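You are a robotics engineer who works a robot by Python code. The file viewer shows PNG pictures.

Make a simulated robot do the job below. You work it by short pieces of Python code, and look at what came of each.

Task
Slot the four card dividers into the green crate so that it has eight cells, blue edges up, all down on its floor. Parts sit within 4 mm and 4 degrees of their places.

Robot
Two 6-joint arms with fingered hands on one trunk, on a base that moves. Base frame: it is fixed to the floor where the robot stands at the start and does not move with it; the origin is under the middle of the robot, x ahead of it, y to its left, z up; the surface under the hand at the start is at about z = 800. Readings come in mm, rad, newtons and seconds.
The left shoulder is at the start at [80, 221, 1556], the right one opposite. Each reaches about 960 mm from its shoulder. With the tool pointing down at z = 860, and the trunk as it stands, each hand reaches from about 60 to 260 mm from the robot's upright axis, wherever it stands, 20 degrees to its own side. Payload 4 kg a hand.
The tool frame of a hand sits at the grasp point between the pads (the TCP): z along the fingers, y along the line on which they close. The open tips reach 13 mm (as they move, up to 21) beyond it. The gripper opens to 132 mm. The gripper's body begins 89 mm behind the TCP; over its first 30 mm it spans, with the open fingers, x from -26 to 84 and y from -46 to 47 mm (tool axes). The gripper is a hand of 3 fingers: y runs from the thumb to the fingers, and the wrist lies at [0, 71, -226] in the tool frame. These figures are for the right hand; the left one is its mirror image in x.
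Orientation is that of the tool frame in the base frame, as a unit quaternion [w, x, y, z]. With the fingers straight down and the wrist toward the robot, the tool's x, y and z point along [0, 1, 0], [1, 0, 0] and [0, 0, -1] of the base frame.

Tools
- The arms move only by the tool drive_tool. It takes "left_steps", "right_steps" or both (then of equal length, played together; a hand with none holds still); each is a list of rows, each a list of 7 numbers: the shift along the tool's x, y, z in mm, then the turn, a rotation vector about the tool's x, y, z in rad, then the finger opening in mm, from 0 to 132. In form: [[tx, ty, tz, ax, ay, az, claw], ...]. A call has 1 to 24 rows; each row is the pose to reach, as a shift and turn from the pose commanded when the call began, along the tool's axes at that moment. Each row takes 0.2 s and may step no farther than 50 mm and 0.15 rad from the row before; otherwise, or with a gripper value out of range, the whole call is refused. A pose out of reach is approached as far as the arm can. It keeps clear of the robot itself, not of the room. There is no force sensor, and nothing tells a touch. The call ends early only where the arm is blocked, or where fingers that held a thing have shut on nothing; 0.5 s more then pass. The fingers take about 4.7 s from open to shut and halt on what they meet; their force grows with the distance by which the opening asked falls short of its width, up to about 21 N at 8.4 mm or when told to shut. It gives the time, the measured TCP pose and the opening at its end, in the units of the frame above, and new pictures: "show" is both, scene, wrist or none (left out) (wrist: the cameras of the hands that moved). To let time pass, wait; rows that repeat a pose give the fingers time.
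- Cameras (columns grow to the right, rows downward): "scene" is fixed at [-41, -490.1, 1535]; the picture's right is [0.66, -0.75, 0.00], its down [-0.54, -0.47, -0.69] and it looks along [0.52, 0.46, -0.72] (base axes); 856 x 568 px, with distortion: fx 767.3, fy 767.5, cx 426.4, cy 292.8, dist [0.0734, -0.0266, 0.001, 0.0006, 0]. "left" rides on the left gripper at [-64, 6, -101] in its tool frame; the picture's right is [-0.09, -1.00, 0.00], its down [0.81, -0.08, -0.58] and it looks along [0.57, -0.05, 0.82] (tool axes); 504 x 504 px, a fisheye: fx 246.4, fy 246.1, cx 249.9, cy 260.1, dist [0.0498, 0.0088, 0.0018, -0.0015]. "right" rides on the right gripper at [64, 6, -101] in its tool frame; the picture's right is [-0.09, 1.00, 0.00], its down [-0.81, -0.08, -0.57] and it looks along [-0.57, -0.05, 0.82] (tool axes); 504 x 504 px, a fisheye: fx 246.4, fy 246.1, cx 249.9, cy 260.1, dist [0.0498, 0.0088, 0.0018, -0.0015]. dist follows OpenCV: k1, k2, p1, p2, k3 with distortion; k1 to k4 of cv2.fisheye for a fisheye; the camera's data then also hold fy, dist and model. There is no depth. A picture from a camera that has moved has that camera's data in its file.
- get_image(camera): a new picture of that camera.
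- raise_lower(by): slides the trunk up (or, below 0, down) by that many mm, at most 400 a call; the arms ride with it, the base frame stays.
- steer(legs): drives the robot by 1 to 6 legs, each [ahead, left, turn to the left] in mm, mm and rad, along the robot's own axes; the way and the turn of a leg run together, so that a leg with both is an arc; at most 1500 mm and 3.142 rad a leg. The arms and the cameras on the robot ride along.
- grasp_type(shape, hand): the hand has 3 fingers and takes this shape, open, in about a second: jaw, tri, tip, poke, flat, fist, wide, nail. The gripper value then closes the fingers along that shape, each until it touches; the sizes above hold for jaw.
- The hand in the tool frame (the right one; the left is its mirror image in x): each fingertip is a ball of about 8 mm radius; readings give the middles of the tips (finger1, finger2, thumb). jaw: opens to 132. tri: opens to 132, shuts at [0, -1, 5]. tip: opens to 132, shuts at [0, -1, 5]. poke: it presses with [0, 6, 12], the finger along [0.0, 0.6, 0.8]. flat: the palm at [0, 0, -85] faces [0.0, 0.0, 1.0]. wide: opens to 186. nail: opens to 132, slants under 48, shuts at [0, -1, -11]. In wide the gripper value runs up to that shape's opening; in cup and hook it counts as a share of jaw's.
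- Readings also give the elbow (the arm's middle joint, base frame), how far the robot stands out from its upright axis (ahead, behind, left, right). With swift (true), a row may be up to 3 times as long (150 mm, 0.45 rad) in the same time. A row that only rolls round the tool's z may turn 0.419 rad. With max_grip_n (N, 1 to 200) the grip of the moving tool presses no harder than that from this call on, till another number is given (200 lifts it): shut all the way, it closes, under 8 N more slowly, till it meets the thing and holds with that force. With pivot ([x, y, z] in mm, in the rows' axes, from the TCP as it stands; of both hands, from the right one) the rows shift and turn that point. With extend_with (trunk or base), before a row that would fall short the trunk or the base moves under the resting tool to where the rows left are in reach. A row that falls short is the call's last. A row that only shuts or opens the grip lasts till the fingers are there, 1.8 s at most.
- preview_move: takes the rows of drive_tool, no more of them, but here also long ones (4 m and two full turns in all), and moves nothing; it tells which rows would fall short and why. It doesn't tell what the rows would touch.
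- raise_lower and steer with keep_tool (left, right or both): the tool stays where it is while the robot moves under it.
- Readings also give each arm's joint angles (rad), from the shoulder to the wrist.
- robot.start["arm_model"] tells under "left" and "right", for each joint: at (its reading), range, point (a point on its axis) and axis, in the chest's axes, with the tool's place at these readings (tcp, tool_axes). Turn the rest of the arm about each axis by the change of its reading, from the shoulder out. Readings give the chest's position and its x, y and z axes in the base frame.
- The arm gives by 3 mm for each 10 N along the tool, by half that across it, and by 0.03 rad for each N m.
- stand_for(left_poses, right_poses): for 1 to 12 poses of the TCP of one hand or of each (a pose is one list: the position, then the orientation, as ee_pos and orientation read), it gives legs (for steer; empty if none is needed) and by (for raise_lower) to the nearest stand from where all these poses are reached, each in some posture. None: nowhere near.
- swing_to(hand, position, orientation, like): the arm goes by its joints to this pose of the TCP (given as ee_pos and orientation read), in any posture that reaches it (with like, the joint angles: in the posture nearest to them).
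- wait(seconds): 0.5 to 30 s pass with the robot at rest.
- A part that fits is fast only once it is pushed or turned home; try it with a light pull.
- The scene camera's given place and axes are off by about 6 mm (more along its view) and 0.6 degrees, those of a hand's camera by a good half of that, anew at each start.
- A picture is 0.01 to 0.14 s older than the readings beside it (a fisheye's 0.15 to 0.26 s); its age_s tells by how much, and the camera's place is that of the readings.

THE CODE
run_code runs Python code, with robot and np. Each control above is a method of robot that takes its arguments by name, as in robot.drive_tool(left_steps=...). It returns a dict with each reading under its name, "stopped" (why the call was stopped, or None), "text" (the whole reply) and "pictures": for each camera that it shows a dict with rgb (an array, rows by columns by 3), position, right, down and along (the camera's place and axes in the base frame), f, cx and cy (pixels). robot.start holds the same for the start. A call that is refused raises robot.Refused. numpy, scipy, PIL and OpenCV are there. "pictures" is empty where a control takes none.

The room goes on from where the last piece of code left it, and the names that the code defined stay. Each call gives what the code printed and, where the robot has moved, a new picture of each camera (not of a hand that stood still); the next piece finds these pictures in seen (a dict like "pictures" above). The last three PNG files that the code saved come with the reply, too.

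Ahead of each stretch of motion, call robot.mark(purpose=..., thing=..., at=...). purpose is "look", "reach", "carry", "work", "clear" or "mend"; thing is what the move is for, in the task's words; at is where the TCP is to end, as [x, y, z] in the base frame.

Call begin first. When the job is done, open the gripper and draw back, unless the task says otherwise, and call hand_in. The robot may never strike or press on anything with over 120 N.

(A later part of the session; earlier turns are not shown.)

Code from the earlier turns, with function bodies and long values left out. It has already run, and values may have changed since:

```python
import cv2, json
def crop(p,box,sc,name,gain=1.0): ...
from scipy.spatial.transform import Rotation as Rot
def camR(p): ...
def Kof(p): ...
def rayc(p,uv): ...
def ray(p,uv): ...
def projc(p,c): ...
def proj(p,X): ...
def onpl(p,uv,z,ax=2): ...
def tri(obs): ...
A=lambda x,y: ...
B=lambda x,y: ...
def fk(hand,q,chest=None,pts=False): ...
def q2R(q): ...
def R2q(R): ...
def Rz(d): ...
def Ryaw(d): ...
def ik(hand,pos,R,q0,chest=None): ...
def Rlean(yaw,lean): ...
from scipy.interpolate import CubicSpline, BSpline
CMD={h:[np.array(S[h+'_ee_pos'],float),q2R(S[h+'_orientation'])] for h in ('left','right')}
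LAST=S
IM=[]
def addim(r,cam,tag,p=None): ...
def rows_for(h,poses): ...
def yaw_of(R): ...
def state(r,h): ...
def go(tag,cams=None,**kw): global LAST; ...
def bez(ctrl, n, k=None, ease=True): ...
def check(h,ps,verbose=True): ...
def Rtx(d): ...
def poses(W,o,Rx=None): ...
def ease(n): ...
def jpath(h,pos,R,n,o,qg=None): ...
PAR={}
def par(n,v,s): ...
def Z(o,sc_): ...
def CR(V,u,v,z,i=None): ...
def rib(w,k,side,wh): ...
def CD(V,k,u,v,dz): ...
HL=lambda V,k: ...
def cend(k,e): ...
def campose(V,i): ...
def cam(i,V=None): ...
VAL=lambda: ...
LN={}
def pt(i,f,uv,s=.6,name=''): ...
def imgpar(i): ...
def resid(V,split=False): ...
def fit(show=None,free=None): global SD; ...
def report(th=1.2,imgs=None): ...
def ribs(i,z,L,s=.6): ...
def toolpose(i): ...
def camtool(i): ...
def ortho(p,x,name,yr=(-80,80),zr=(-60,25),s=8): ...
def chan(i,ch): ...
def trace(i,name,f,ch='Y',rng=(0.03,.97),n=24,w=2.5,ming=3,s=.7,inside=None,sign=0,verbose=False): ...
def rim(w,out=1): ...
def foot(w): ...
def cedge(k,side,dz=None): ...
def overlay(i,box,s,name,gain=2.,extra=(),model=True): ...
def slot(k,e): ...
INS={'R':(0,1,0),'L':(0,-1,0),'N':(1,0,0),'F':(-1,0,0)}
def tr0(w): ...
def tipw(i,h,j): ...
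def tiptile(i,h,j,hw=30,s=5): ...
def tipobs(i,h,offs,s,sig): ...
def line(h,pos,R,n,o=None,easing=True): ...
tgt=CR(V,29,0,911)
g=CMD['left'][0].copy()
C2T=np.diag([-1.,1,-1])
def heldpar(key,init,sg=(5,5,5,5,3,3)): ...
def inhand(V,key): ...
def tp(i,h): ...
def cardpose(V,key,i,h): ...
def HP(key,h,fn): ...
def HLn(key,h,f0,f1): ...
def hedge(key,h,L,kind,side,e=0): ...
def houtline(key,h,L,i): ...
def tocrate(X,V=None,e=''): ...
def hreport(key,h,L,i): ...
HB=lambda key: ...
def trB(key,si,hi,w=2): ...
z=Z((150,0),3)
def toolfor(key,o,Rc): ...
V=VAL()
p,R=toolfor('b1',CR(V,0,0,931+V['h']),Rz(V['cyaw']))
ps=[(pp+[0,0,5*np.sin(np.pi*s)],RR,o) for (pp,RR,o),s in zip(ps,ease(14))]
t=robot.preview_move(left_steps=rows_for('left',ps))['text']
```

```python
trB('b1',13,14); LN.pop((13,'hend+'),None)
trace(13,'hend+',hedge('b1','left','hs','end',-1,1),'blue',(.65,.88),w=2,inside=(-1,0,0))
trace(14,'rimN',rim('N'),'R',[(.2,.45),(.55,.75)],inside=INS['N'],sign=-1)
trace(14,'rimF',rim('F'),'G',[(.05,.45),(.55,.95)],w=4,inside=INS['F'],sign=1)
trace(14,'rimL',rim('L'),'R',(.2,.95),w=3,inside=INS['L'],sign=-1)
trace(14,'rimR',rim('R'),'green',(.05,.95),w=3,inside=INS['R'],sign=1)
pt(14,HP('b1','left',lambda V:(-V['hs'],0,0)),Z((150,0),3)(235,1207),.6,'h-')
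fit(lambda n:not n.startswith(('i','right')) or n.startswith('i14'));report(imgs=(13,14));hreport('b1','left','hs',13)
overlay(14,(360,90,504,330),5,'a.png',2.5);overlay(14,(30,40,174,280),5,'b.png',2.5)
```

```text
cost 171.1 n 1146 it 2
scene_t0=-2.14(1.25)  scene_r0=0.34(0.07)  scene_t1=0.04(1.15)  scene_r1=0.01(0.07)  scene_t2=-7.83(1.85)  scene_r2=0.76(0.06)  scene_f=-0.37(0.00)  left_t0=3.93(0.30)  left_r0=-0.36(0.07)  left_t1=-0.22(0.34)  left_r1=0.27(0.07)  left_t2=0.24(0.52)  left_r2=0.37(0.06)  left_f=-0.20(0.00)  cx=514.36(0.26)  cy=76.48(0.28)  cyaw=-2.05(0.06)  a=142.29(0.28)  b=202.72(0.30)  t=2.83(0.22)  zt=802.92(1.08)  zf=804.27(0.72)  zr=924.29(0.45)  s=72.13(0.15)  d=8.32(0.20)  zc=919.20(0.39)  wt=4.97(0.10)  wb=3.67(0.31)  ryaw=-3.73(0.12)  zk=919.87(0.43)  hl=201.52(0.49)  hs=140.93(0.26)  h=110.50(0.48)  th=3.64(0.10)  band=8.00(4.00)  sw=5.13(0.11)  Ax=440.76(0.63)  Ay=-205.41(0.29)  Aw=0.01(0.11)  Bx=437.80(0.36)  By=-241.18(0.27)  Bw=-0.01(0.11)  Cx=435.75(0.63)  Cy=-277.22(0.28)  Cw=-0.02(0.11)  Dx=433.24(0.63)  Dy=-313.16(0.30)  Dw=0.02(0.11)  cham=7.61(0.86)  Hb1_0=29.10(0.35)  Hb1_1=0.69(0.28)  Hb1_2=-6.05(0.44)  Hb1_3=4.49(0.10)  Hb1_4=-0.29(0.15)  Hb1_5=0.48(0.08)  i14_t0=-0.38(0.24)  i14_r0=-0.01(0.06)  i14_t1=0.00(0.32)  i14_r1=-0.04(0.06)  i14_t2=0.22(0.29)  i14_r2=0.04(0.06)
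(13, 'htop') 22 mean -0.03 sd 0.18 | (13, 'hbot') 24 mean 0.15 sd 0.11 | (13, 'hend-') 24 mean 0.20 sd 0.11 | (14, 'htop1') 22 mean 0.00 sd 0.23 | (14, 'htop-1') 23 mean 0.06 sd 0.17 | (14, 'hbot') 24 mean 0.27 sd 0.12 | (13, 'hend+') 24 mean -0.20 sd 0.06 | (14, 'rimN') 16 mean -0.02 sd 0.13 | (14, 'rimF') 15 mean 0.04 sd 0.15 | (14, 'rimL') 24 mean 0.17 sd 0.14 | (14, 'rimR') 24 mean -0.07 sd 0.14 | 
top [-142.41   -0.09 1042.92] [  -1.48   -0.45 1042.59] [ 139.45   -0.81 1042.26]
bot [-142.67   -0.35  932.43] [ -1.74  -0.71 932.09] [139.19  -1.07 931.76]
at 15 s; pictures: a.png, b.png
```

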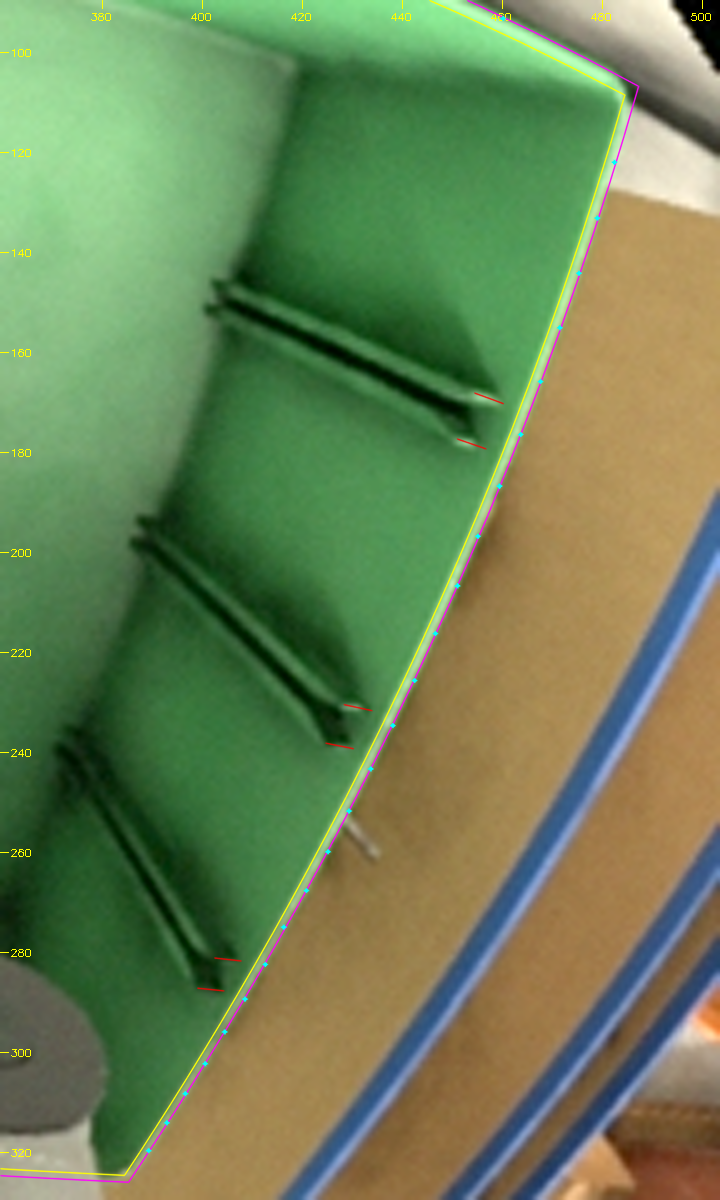

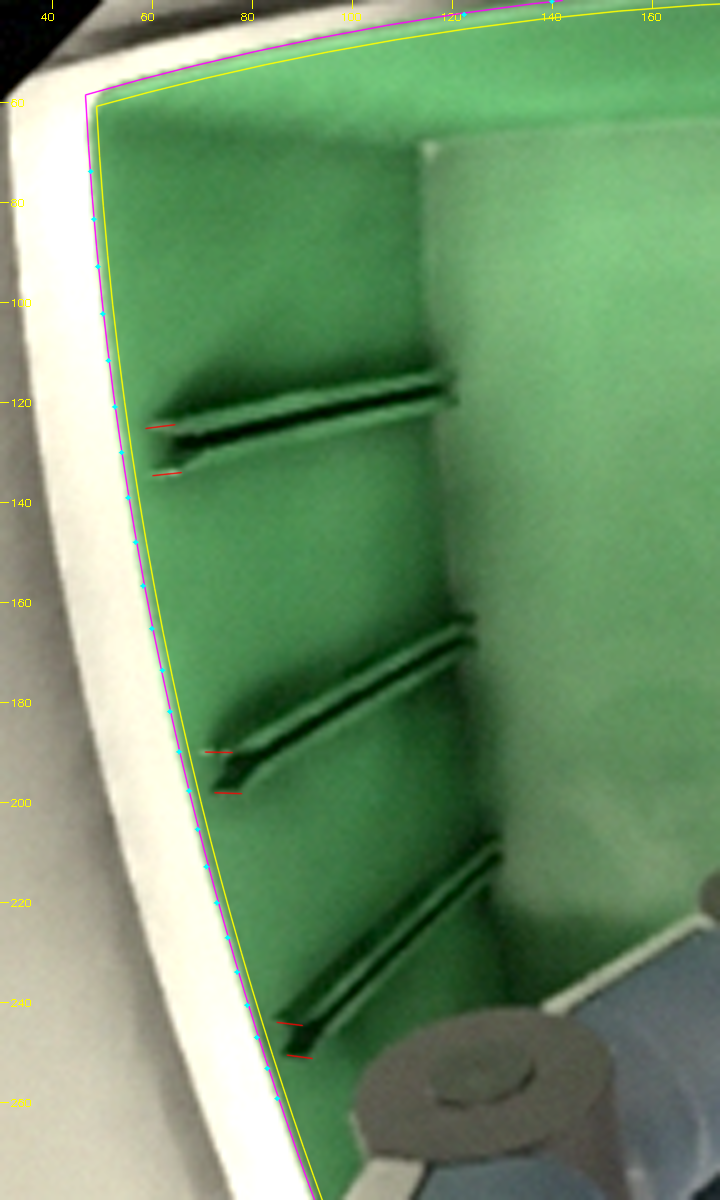

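```python
V=VAL()
def cardrows(key,u,v,zs,yaw,bias=(0,0,0),o=0,i=None):
    V=VAL();out=[];e=IM[i].get('ep','') if i is not None else ''
    for zb in zs:
        p,R=toolfor(key,CR(V,u,v,zb+V['h'],i),Rz(V['cyaw'+e]+yaw));out.append((p+bias,R,o))
    return out
r=go('inB',left=cardrows('b1',0,0,[930,927,922,917,911,905,900,898],0,(.7,.1,0)))
hreport('b1','left','hs',15)
overlay(15,(230,40,520,300),4,'a.png',1.8,houtline('b1','left','hs',15));overlay(16,(150,0,350,420),3,'b.png',2,houtline('b1','left','hs',16))
```

```text
left t 16.9 pos [543.6, 76.4, 1003.6] yaw 88.27 z-axis [  -2.8   78.  -996.9] open 1.1 tips [[-11.3, 6.0, 5.6], [11.2, 6.2, 5.1], [-0.1, -7.6, 2.2]] 
   q [-0.192, 0.248, 0.0, 1.532, 0.616, -1.649, 1.826] chest [4.9, -1.8, 1554.9] base [0.5, 1.9, 0.0] stopped None
   meas-cmd [-0.51  0.82  1.33] [-0.02  0.02 -0.15]
img scene 15; img left 16; 
top [-140.78    1.37 1009.89] [   0.16    1.   1009.84] [ 141.09    0.63 1009.78]
bot [-140.82    1.33  899.39] [  0.11   0.96 899.34] [141.05   0.59 899.28]
at 17 s; pictures: scene, left, a.png, b.png
```

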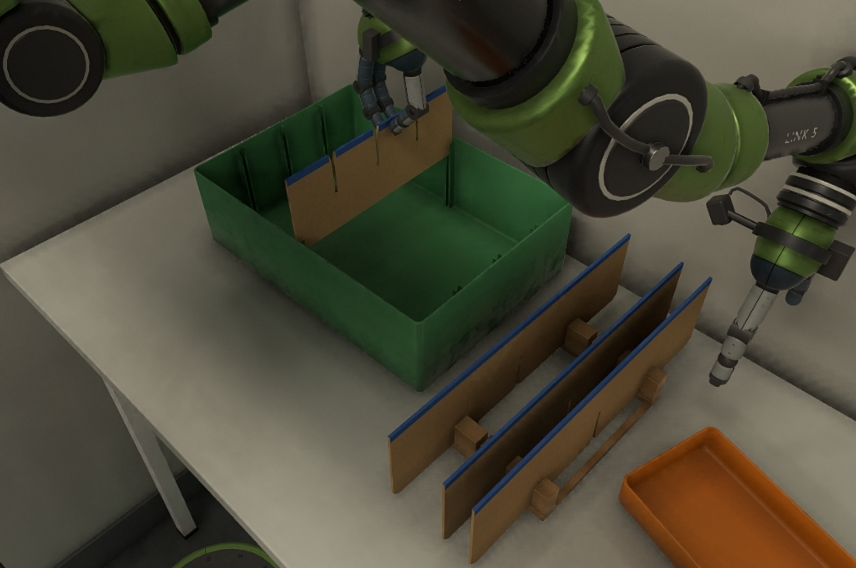

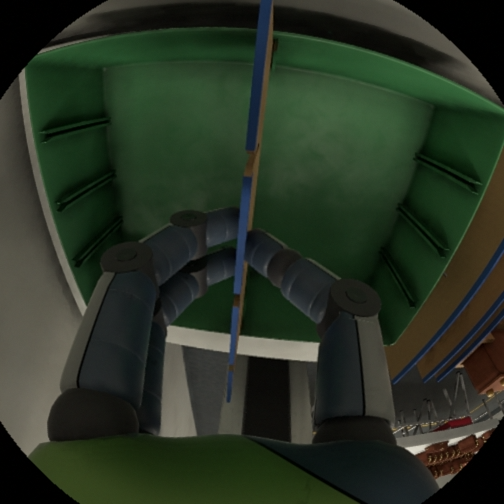

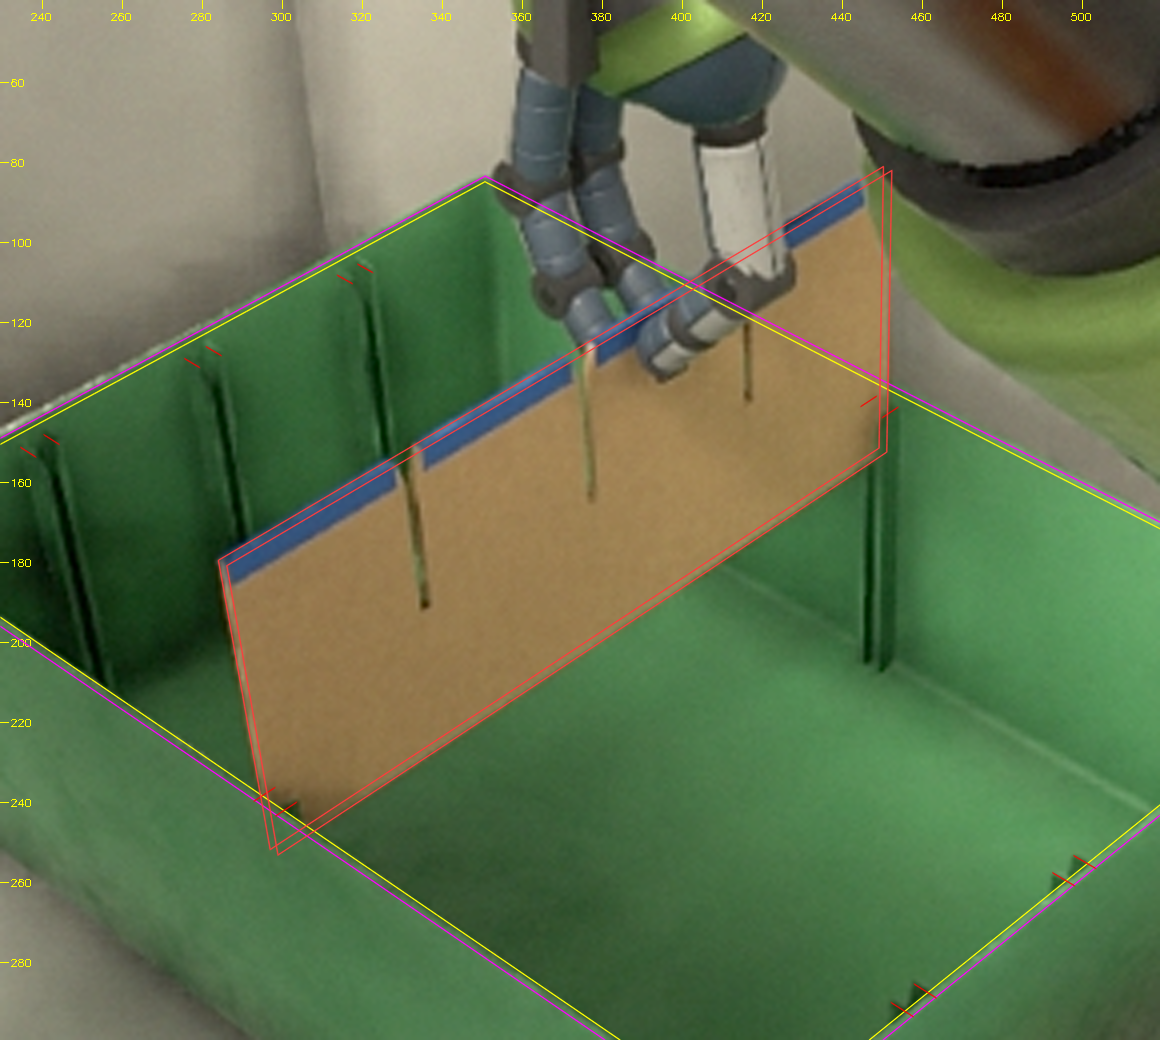

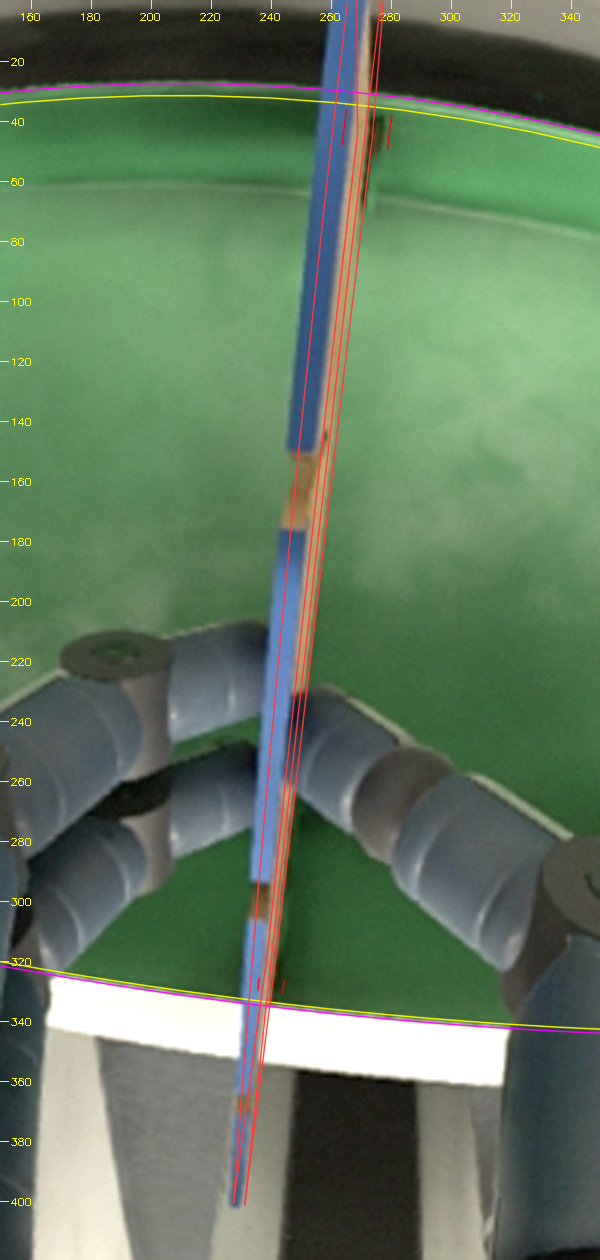

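```python
for i in (1,4,6,8,10,12,14,16):
    o,R=toolpose(i);print(i,R.T@(IM[i]['position']-o))
g=robot.get_image(camera='left');print(g.keys(),g['text'][:400])
zs=898+(802.5-898)*ease(11)
r=go('downB',left=cardrows('b1',0,0,zs,0,(.6,0,0)))
hreport('b1','left','hs',17)
overlay(17,(230,60,520,320),4,'a.png',1.8,houtline('b1','left','hs',17));overlay(18,(150,0,350,420),3,'b.png',2,houtline('b1','left','hs',18))
```

```text
1 [ -64.3     6.12 -100.42]
4 [ -64.5     6.49 -101.27]
6 [ -65.07    5.89 -100.5 ]
8 [ -63.68    6.   -101.93]
10 [ -63.63    6.79 -101.73]
12 [ -64.35    6.63 -101.5 ]
14 [ -64.57    5.87 -100.31]
16 [ -64.11    7.84 -101.33]
dict_keys(['stopped', 'text', 'taken', 'pictures']) taken
left t 19.5 pos [544.4, 77.0, 907.3] yaw 88.15 z-axis [  -4.7   78.  -996.9] open 1.0 tips [[-11.3, 6.0, 5.6], [11.2, 6.2, 5.1], [-0.1, -7.6, 2.2]] 
   q [-0.194, 0.26, 0.0, 1.236, 0.621, -1.417, 1.662] chest [4.9, -2.0, 1554.9] base [0.5, 1.9, 0.0] stopped None
   meas-cmd [0.39 1.52 0.53] [-0.02  0.14 -0.26]
img scene 17; img left 18; 
top [-139.98    2.33  913.94] [  0.95   1.69 913.6 ] [141.88   1.05 913.25]
bot [-140.26    2.28  803.45] [  0.67   1.64 803.1 ] [141.61   1.   802.75]
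at 20 s; pictures: scene, left, a.png, b.png
```

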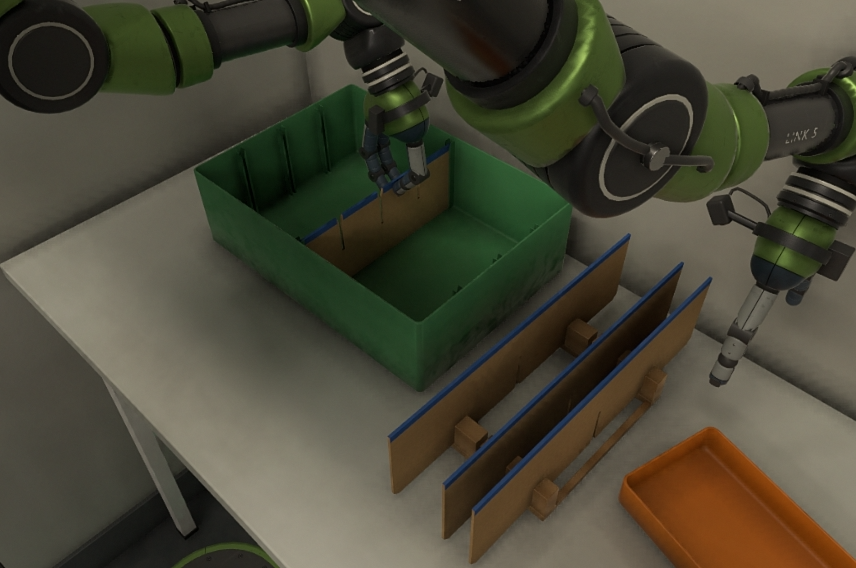

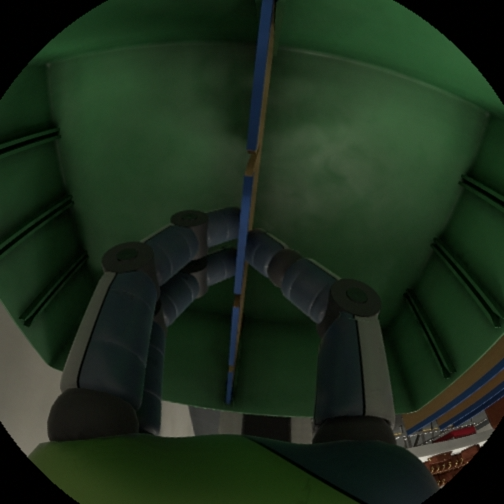

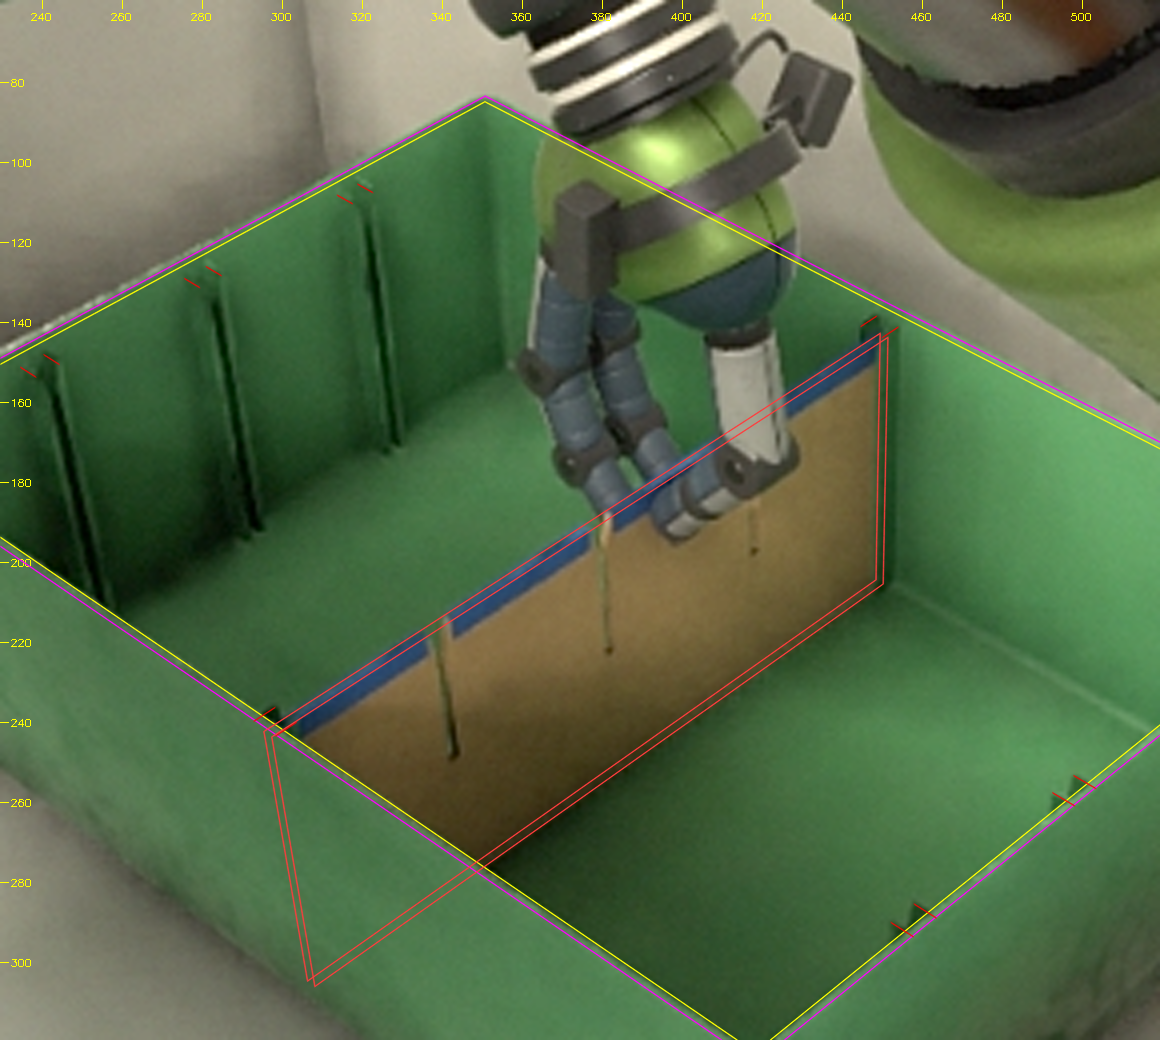

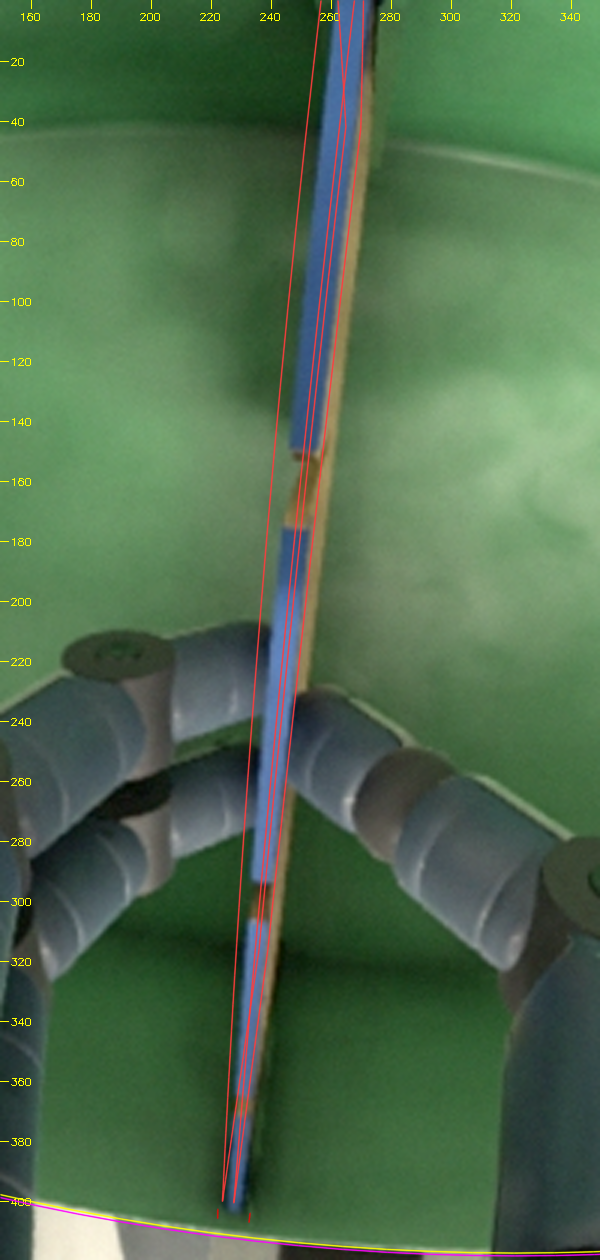

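```python
# room corner: intersect the two vertical planes
def hdir(i,uv): d=ray(cam(i),uv);return d[:,:2]/np.linalg.norm(d[:,:2],axis=1)[:,None]
d1=hdir(13,[(299.5,15),(310,95)]);d2=hdir(1,[(153,310),(134,368)]);print(d1,d2)
o1=cam(13)['position'][:2];o2=cam(1)['position'][:2]
t=np.linalg.solve(np.c_[d1.mean(0),-d2.mean(0)],o2-o1);print('room corner',o1+t[0]*d1.mean(0))
print('table corners',onpl(cam(1),[(157.5,311.5),(449.5,329)],803))
ps=jpath('right',[470,-207,960],Ryaw(86.5),20,24,[-.14,0,0,1.6,-.7,-1.7,-1.4])
check('right',ps)
for p,R,o in ps[::2]: print(p,p+R@[0,84,13],p+R@[0,-84,13])
for pos in ([440,-205,1045],[440,-313,1045],[470,-205,1045],[410,-205,1045]):
    for y in (86.5,100): print(pos,y,ik('right',np.array(pos),Ryaw(y),[-.14,0,0,1.9,-.7,-1.9,-1.6]))
```

```text
[[0.64 0.77]
 [0.63 0.77]] [[0.4  0.92]
 [0.39 0.92]]
room corner [731.18 453.62]
table corners [[714.35 430.32 803.  ]
 [163.89 463.87 803.  ]]
[ 568.4 -395.7  941.4] 1.3 step 4.1 0.024 [ 0.3   0.66  0.    0.67 -0.22 -2.   -0.35] 0.0
[ 569.8 -386.2  939.1] 4.6 step 9.9 0.059 [ 0.28  0.64  0.    0.71 -0.24 -1.99 -0.39] 0.0
[ 570.9 -372.3  936.1] 9.5 step 14.3 0.087 [ 0.25  0.6   0.    0.77 -0.27 -1.99 -0.45] 0.0
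[ 571.  -358.3  933.7] 14.4 step 14.1 0.086 [ 0.22  0.57  0.    0.83 -0.3  -1.98 -0.51] 0.0
[ 570.1 -344.6  931.8] 19.2 step 13.9 0.086 [ 0.19  0.53  0.    0.88 -0.32 -1.97 -0.57] 0.0
[ 568.1 -331.   930.4] 24.2 step 13.8 0.086 [ 0.16  0.5   0.    0.94 -0.35 -1.96 -0.64] 0.0
[ 565.1 -317.7  929.6] 29.1 step 13.6 0.086 [ 0.13  0.46  0.    0.99 -0.38 -1.95 -0.7 ] 0.0
[ 561.2 -304.9  929.2] 34.0 step 13.5 0.086 [ 0.11  0.43  0.    1.05 -0.4  -1.94 -0.76] 0.0
[ 556.3 -292.4  929.4] 38.9 step 13.3 0.086 [ 0.08  0.4   0.    1.1  -0.43 -1.93 -0.82] 0.0
[ 550.6 -280.6  930.1] 43.8 step 13.2 0.086 [ 0.05  0.36  0.    1.15 -0.46 -1.92 -0.88] 0.0
[ 544.  -269.3  931.3] 48.7 step 13.1 0.085 [ 0.02  0.33  0.    1.21 -0.48 -1.92 -0.95] 0.0
[ 536.7 -258.7  933. ] 53.6 step 13.0 0.085 [-0.01  0.29  0.    1.26 -0.51 -1.91 -1.01] 0.0
[ 528.6 -248.8  935.2] 58.5 step 12.9 0.085 [-0.04  0.26  0.    1.31 -0.54 -1.9  -1.07] 0.0
[ 520.  -239.6  938. ] 63.3 step 12.9 0.084 [-0.07  0.23  0.    1.37 -0.56 -1.89 -1.13] 0.0
[ 510.7 -231.3  941.3] 68.1 step 12.9 0.084 [-0.1   0.19  0.    1.42 -0.59 -1.88 -1.19] 0.0
[ 501.  -223.9  945.2] 72.8 step 12.9 0.084 [-0.13  0.16  0.    1.47 -0.62 -1.87 -1.25] 0.0
[ 490.8 -217.3  949.6] 77.5 step 12.9 0.083 [-0.16  0.12  0.    1.53 -0.64 -1.86 -1.31] 0.0
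[ 480.3 -211.6  954.6] 82.1 step 12.9 0.083 [-0.19  0.09  0.    1.58 -0.67 -1.85 -1.38] 0.0
[ 473.  -208.3  958.4] 85.2 step 8.9 0.056 [-0.21  0.07  0.    1.62 -0.69 -1.84 -1.42] 0.0
[ 470. -207.  960.] 86.5 step 3.7 0.023 [-0.21  0.06  0.    1.63 -0.7  -1.84 -1.44] 0.0
[ 568.41 -395.71  941.38] [ 652.42 -393.71  928.59] [ 484.47 -397.66  928.16]
[ 570.94 -372.26  936.12] [ 654.14 -358.24  925.84] [ 488.52 -385.91  920.42]
[ 570.07 -344.56  931.81] [ 649.93 -316.52  923.92] [ 491.61 -371.79  913.75]
[ 565.12 -317.73  929.58] [ 639.15 -276.43  923.35] [ 492.79 -357.81  909.9 ]
[ 556.31 -292.44  929.4 ] [ 622.27 -239.1   924.02] [ 492.1  -344.22  908.88]
[ 543.99 -269.27  931.27] [ 599.97 -205.53  925.91] [ 489.62 -331.3   910.74]
[ 528.62 -248.75  935.22] [ 573.05 -176.55  929.05] [ 485.48 -319.28  915.49]
[ 510.71 -231.32  941.32] [ 542.47 -152.86  933.53] [ 479.83 -308.39  923.16]
[ 490.83 -217.27  949.62] [ 509.25 -134.91  939.5 ] [ 472.83 -298.82  933.76]
[ 473.04 -208.25  958.38] [ 480.06 -124.48  945.82] [ 466.07 -291.89  944.93]
[440, -205, 1045] 86.5 (array([-0.22, -0.  ,  0.  ,  1.93, -0.75, -2.01, -1.6 ]), np.float64(8.381490809274545))
[440, -205, 1045] 100 (array([-0.24, -0.03,  0.  ,  1.98, -0.74, -1.9 , -1.77]), np.float64(2.352108728772974e-13))
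[440, -313, 1045] 86.5 (array([ 0.06, -0.01,  0.  ,  1.96, -0.73, -1.86, -1.82]), np.float64(3.7261482834884326e-13))
[440, -313, 1045] 100 (array([ 0.06, -0.06,  0.  ,  2.01, -0.68, -1.71, -1.99]), np.float64(1.08296300434695e-12))
[470, -205, 1045] 86.5 (array([-0.21,  0.08,  0.  ,  1.85, -0.75, -2.01, -1.6 ]), np.float64(3.4311242733206737))
[470, -205, 1045] 100 (array([-0.22,  0.04,  0.  ,  1.89, -0.74, -1.88, -1.78]), np.float64(4.5045705277120515e-11))
[410, -205, 1045] 86.5 (array([-0.24, -0.09,  0.  ,  2.02, -0.75, -2.01, -1.59]), np.float64(12.250936274742225))
[410, -205, 1045] 100 (array([-0.26, -0.11,  0.  ,  2.06, -0.75, -1.91, -1.76]), np.float64(1.338659977543199e-13))
at 20 s; pictures: none, as the robot has not moved
```

```python
robot.mark(purpose='clear',thing='short card divider',at=[310,270,990])
p,R=CMD['left']
ps=[(p+[0,-.5,-1],R,18)]*3
W=bez([[*(p+[0,-.5,-1]),88.4,-4.4],[p[0],p[1],985,88.4,-2],[430,175,995,92,0],[310,270,990,95,0]],14)
ps+=poses(W,np.linspace(18,50,14))
check('left',ps)
t=robot.preview_move(left_steps=rows_for('left',ps))['text']; print(t)
if t.startswith('every'):
    r=go('parkL',left=ps)
```

```text
[544.   75.  905.8] 88.4 step 1.1 0.000 [-0.19  0.28  0.    1.21  0.62 -1.4   1.66] 0.0
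[544.   75.  905.8] 88.4 step 0.0 0.000 [-0.19  0.28  0.    1.21  0.62 -1.4   1.66] 0.0
[544.   75.  905.8] 88.4 step 0.0 0.000 [-0.19  0.28  0.    1.21  0.62 -1.4   1.66] 0.0
[543.8  75.2 914.1] 88.4 step 8.4 0.008 [-0.19  0.27  0.    1.24  0.62 -1.42  1.67] 0.0
[541.8  77.1 934.2] 88.5 step 20.3 0.011 [-0.18  0.25  0.    1.32  0.63 -1.48  1.7 ] 0.0
[532.9  85.  961.3] 88.8 step 29.6 0.017 [-0.16  0.21  0.    1.45  0.65 -1.56  1.74] 0.0
[516.   99.9 980.4] 89.3 step 29.5 0.017 [-0.13  0.16  0.    1.57  0.66 -1.63  1.76] 0.0
[494.6 118.6 989. ] 90.0 step 29.7 0.016 [-0.08  0.1   0.    1.67  0.68 -1.67  1.76] 0.0
[472.  138.2 991.1] 90.7 step 29.9 0.014 [-0.03  0.03  0.    1.75  0.69 -1.71  1.74] 0.0
[449.1 157.5 992. ] 91.3 step 30.0 0.013 [ 0.02 -0.03  0.    1.83  0.7  -1.74  1.72] 0.0
[426.1 176.6 992.5] 92.0 step 30.0 0.012 [ 0.08 -0.09  0.    1.89  0.71 -1.77  1.69] 0.0
[402.8 195.6 992.5] 92.6 step 30.0 0.011 [ 0.14 -0.15  0.    1.95  0.71 -1.81  1.64] 0.0
[379.5 214.5 992.2] 93.2 step 30.0 0.011 [ 0.22 -0.2   0.    2.    0.72 -1.84  1.59] 0.0
[356.1 233.3 991.6] 93.8 step 30.0 0.011 [ 0.3  -0.25  0.    2.04  0.72 -1.88  1.53] 0.0
[332.6 252.1 990.9] 94.4 step 30.0 0.010 [ 0.39 -0.3   0.    2.07  0.71 -1.93  1.46] 0.0
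[316.6 264.8 990.3] 94.8 step 20.4 0.007 [ 0.46 -0.33  0.    2.09  0.7  -1.96  1.4 ] 0.0
[310. 270. 990.] 95.0 step 8.4 0.003 [ 0.49 -0.34  0.    2.1   0.7  -1.98  1.38] 0.0
every row is in reach
left fingertips at the last pose, as now bent (base frame): [[320.0, 277.0, 985.0], [296.0, 275.0, 985.0], [310.0, 262.0, 987.0]]
left t 23.5 pos [308.5, 271.2, 990.6] yaw 94.81 z-axis [   -0.1     2.  -1000. ] open 49.3 tips [[-12.1, 33.0, 5.2], [12.2, 32.7, 4.9], [-0.2, -34.0, 4.3]] 
   q [0.501, -0.351, 0.0, 2.108, 0.695, -1.979, 1.367] chest [3.1, -1.3, 1555.5] base [0.5, 1.9, 0.0] stopped None
   meas-cmd [-1.5  1.2  0.6] [ 0.11  0.   -0.19]
img scene 19; img left 20;
at 23 s; pictures: scene, left
```

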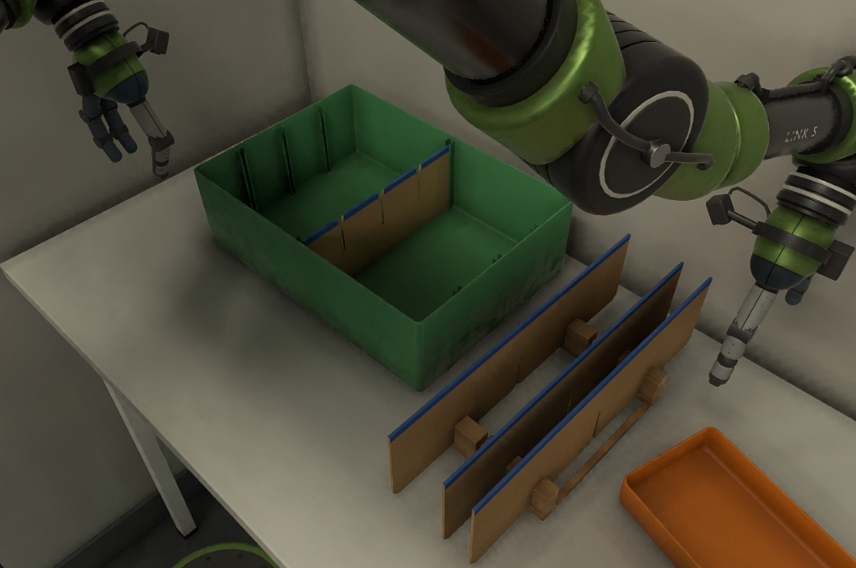

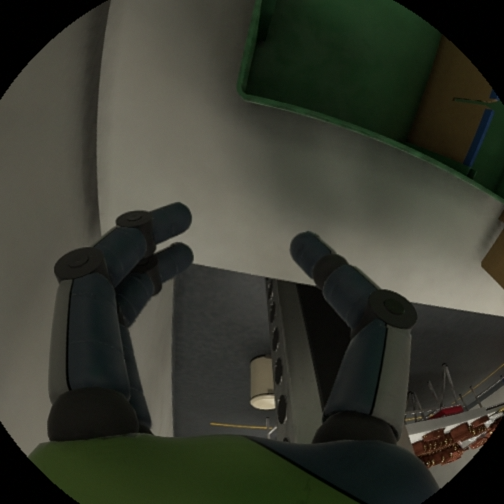

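```python
def shift(i,j,box):
    x0,y0,x1,y1=box;a=chan(i,'Y')[y0:y1,x0:x1].astype(np.float32);b=chan(j,'Y')[y0:y1,x0:x1].astype(np.float32)
    cc,M=cv2.findTransformECC(a,b,np.eye(2,3,dtype=np.float32),cv2.MOTION_TRANSLATION,(3,100,1e-5),None,3);return M[:,2],round(cc,3)
print(shift(0,19,(185,150,235,250)),shift(0,19,(390,300,440,398)),shift(0,19,(520,470,570,525)),shift(0,19,(380,425,410,460)))
def jspline(h,vias,n,o):
    qa=np.array(LAST[h+'_joint angles']); ch=LAST['chest position'];Q=[qa]
    for pos,R,qg in vias:
        q,e=ik(h,np.array(pos,float),R,Q[-1] if qg is None else qg,ch);Q.append(q)
        if e>.5: print('via short',pos,e)
    pa,Ra=fk(h,qa,ch); dp=CMD[h][0]-pa; dr=Rot.from_matrix(CMD[h][1]@Ra.T).as_rotvec()
    m=len(Q);k=min(2,m-1);sp=BSpline(np.r_[[0]*k,np.linspace(0,1,m-k+1),[1]*k],np.array(Q),k);out=[];o=np.broadcast_to(o,(n,))
    for s,oo in zip(ease(n),o):
        p,Rr=fk(h,sp(min(s,1)),ch); out.append((p+dp*(1-s),Rot.from_rotvec(dr*(1-s)).as_matrix()@Rot.from_matrix(Rr).as_matrix(),float(oo)))
    out[-1]=(np.array(vias[-1][0],float),vias[-1][1],float(o[-1]));return out
V=VAL();gA=CD(V,'A',-33,0,0);print(gA)
ps=jspline('right',[([495,-385,972],Ryaw(55),[.2,.2,0,1.4,-.6,-1.95,-1.]),([gA[0],gA[1],960],Ryaw(86.3),None)],18,np.linspace(132,22,19)[1:])
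check('right',ps)
for p,R,o in ps: print(p+R@[0,o/2+8,13],p+R@[0,-o/2-8,13],p+R@[0,71,-226])
print(robot.preview_move(right_steps=rows_for('right',ps+poses([[gA[0],gA[1],905,86.3],[gA[0],gA[1],970,86.3],[gA[0],gA[1],1020,86.3],[gA[0],gA[1],1035,86.3],[gA[0],gA[1],1040,95]],22)))['text'])
```

```text
(array([-0.23, -0.1 ], dtype=float32), 0.96) (array([ 0.1 , -0.07], dtype=float32), 0.996) (array([-0.02, -0.01], dtype=float32), 0.999) (array([0.02, 0.04], dtype=float32), 0.999)
[ 407.83 -203.27  919.87]
[ 567.7 -398.8  941.7] 2.0 step 1.1 0.036 [ 0.3   0.67  0.    0.66 -0.23 -1.99 -0.36] 0.0
[ 566.9 -396.2  940.2] 6.7 step 3.1 0.085 [ 0.3   0.63  0.    0.73 -0.27 -1.98 -0.44] 0.0
[ 564.1 -390.6  939. ] 13.5 step 6.4 0.121 [ 0.28  0.57  0.    0.83 -0.32 -1.97 -0.56] 0.0
[ 559.5 -383.2  938.6] 20.1 step 8.7 0.116 [ 0.26  0.52  0.    0.92 -0.37 -1.96 -0.67] 0.0
[ 553.2 -374.3  938.9] 26.5 step 10.9 0.112 [ 0.24  0.47  0.    1.01 -0.42 -1.95 -0.77] 0.0
[ 545.5 -364.   939.8] 32.7 step 12.8 0.108 [ 0.22  0.42  0.    1.1  -0.46 -1.94 -0.86] 0.0
[ 536.7 -352.6  941. ] 38.7 step 14.5 0.104 [ 0.19  0.37  0.    1.18 -0.5  -1.93 -0.95] 0.0
[ 526.9 -340.1  942.6] 44.4 step 16.0 0.100 [ 0.16  0.32  0.    1.25 -0.54 -1.92 -1.03] 0.0
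[ 516.2 -326.7  944.5] 49.8 step 17.2 0.096 [ 0.13  0.27  0.    1.33 -0.57 -1.92 -1.1 ] 0.0
[ 504.7 -312.6  946.5] 55.1 step 18.3 0.092 [ 0.09  0.22  0.    1.4  -0.6  -1.91 -1.16] 0.0
[ 492.6 -297.9  948.7] 60.1 step 19.2 0.088 [ 0.05  0.17  0.    1.46 -0.62 -1.9  -1.22] 0.0
[ 479.9 -282.6  950.8] 64.9 step 20.0 0.085 [ 0.    0.13  0.    1.53 -0.64 -1.9  -1.27] 0.0
[ 466.6 -267.   953. ] 69.5 step 20.7 0.081 [-0.04  0.08  0.    1.59 -0.66 -1.89 -1.31] 0.0
[ 452.6 -251.   955. ] 74.0 step 21.3 0.078 [-0.09  0.03  0.    1.64 -0.67 -1.89 -1.35] 0.0
[ 438.1 -234.9  956.9] 78.3 step 21.8 0.075 [-0.14 -0.01  0.    1.7  -0.68 -1.88 -1.37] 0.0
[ 423.  -218.7  958.6] 82.5 step 22.2 0.072 [-0.2  -0.05  0.    1.75 -0.69 -1.88 -1.39] 0.0
[ 412.3 -207.8  959.6] 85.2 step 15.3 0.048 [-0.24 -0.08  0.    1.78 -0.69 -1.88 -1.4 ] 0.0
[ 407.8 -203.3  960. ] 86.3 step 6.4 0.019 [-0.26 -0.1   0.    1.8  -0.69 -1.88 -1.4 ] 0.0
[ 638.68 -396.33  929.15] [ 496.88 -401.19  928.17] [ 637.11 -397.06 1168.14]
[ 634.69 -388.13  929.12] [ 499.89 -403.91  925.38] [ 631.45 -390.25 1168.11]
[ 627.7  -375.22  929.32] [ 501.77 -405.42  922.77] [ 622.46 -378.71 1168.32]
[ 618.11 -361.66  929.71] [ 502.33 -404.05  921.64] [ 612.71 -365.51 1168.79]
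[ 606.42 -347.7   930.25] [ 501.61 -400.01  921.69] [ 602.2  -350.82 1169.5 ]
[ 593.07 -333.52  930.94] [ 499.65 -393.52  922.65] [ 590.94 -334.84 1170.42]
[ 578.46 -319.26  931.81] [ 496.5  -384.82  924.29] [ 578.9  -317.77 1171.51]
[ 562.91 -304.99  932.87] [ 492.2  -374.13  926.42] [ 566.06 -299.82 1172.75]
[ 546.7  -290.76  934.12] [ 486.8  -361.7   928.88] [ 552.4  -281.18 1174.11]
[ 530.03 -276.6   935.55] [ 480.32 -347.75  931.51] [ 537.89 -262.06 1175.56]
[ 513.07 -262.53  937.13] [ 472.81 -332.5   934.21] [ 522.51 -242.66 1177.08]
[ 495.92 -248.54  938.84] [ 464.27 -316.14  936.86] [ 506.25 -223.2  1178.64]
[ 478.66 -234.66  940.6 ] [ 454.71 -298.89  939.39] [ 489.08 -203.86 1180.21]
[ 461.3  -220.9   942.37] [ 444.11 -280.93  941.73] [ 471.01 -184.86 1181.77]
[ 443.86 -207.28  944.08] [ 432.45 -262.44  943.81] [ 452.06 -166.38 1183.28]
[ 426.29 -193.83  945.66] [ 419.7  -243.62  945.6 ] [ 432.23 -148.62 1184.72]
[ 414.17 -185.79  946.63] [ 410.47 -229.74  946.62] [ 418.27 -137.05 1185.64]
[ 409.06 -184.31  947.  ] [ 406.6  -222.23  947.  ] [ 412.41 -132.42 1186.  ]
right hand would fall short: row 22 (row 22: joint 5 at its end (1 is at the shoulder); short by 12.0 mm and 0.0 rad; another posture of the arm reaches the last pose; with extend_with the robot looks for a place from which the rows are in reach)
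right fingertips at the last pose, as now bent (base frame): [[388.0, -130.0, 1036.0], [412.0, -127.0, 1036.0], [413.0, -277.0, 1037.0]]
at 23 s; pictures: scene
```

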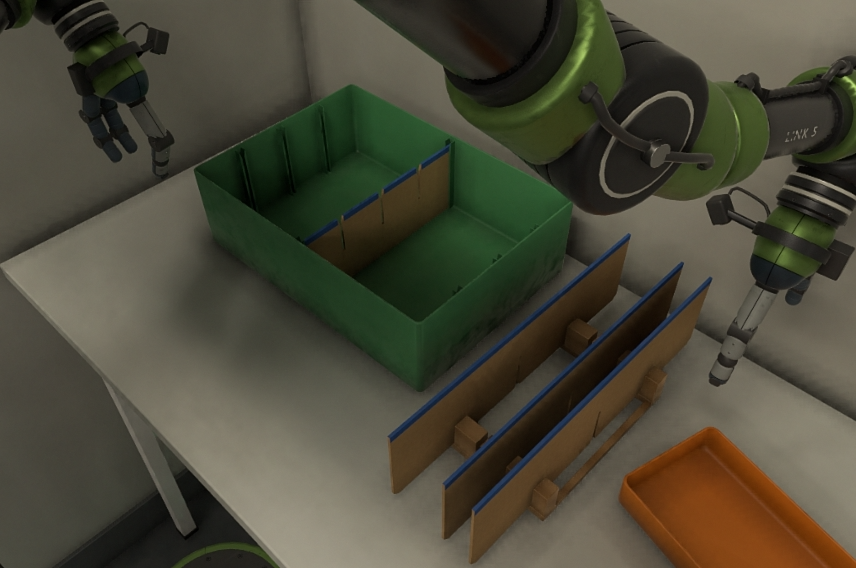

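```python
ps=jspline('right',[([490,-425,1010],Ryaw(70),[.3,.2,0,1.5,-.6,-1.9,-1.4]),([gA[0],gA[1],960],Ryaw(86.3),None)],20,np.linspace(132,22,21)[1:])
check('right',ps,False)
low=min((p+R@[12,s*(o/2+8),13])[2] for p,R,o in ps for s in(-1,1) if (p+R@[12,s*(o/2+16),13])[1]>-335);print('lowest tip over the cards',low)
print([round(Rot.from_matrix(a[1].T@b[1]).magnitude(),3) for a,b in zip(ps,ps[1:])])
for p,R,o in ps[:10]: print(p+R@[12,o/2+16,13],p+R@[0,-o/2-8,13])
t=robot.preview_move(right_steps=rows_for('right',ps))['text'];print(t)
if t.startswith('every') and low>932:
    robot.mark(purpose='reach',thing='first long card divider',at=[gA[0],gA[1],905])
    r=go('aboveA',right=ps)
    overlay(len(IM)-1,(0,0,504,420),2.5,'a.png',1.3,[cedge(k,s)(V,0) for k in 'ACD' for s in(-1,1)])
```

```text
lowest tip over the cards 945.4905694465848
[0.097, 0.135, 0.128, 0.121, 0.114, 0.107, 0.1, 0.094, 0.087, 0.081, 0.074, 0.068, 0.062, 0.056, 0.051, 0.045, 0.04, 0.024, 0.009]
[ 647.84 -384.88  930.34] [ 497.91 -402.49  928.37]
[ 645.72 -378.09  933.17] [ 503.57 -408.35  926.31]
[ 640.19 -367.51  937.2 ] [ 508.8  -414.37  925.18]
[ 631.06 -356.57  940.82] [ 511.97 -417.35  925.85]
[ 619.19 -345.5   943.92] [ 513.26 -417.43  927.8 ]
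[ 605.37 -334.44  946.52] [ 512.84 -414.8   930.61]
[ 590.22 -323.4   948.7 ] [ 510.91 -409.66  933.94]
[ 574.29 -312.35  950.53] [ 507.65 -402.22  937.49]
[ 557.97 -301.21  952.06] [ 503.2  -392.67  941.03]
[ 541.54 -289.89  953.34] [ 497.7  -381.22  944.36]
every row is in reach
right fingertips at the last pose, as now bent (base frame): [[400.0, -128.0, 956.0], [424.0, -129.0, 956.0], [402.0, -277.0, 957.0]]
right t 28.5 pos [407.7, -201.1, 961.5] yaw 86.10 z-axis [    0.1     2.  -1000. ] open 21.0 tips [[12.7, 19.0, 6.1], [-12.1, 18.9, 6.2], [0.3, -20.1, 3.6]] 
   q [-0.265, -0.103, 0.0, 1.808, -0.693, -1.885, -1.4] chest [2.1, -0.0, 1555.6] base [0.5, 1.9, 0.0] stopped None
   meas-cmd [-0.13  2.17  1.5 ] [ 0.11 -0.   -0.2 ]
img scene 21; img right 22;
at 29 s; pictures: scene, right, a.png
```

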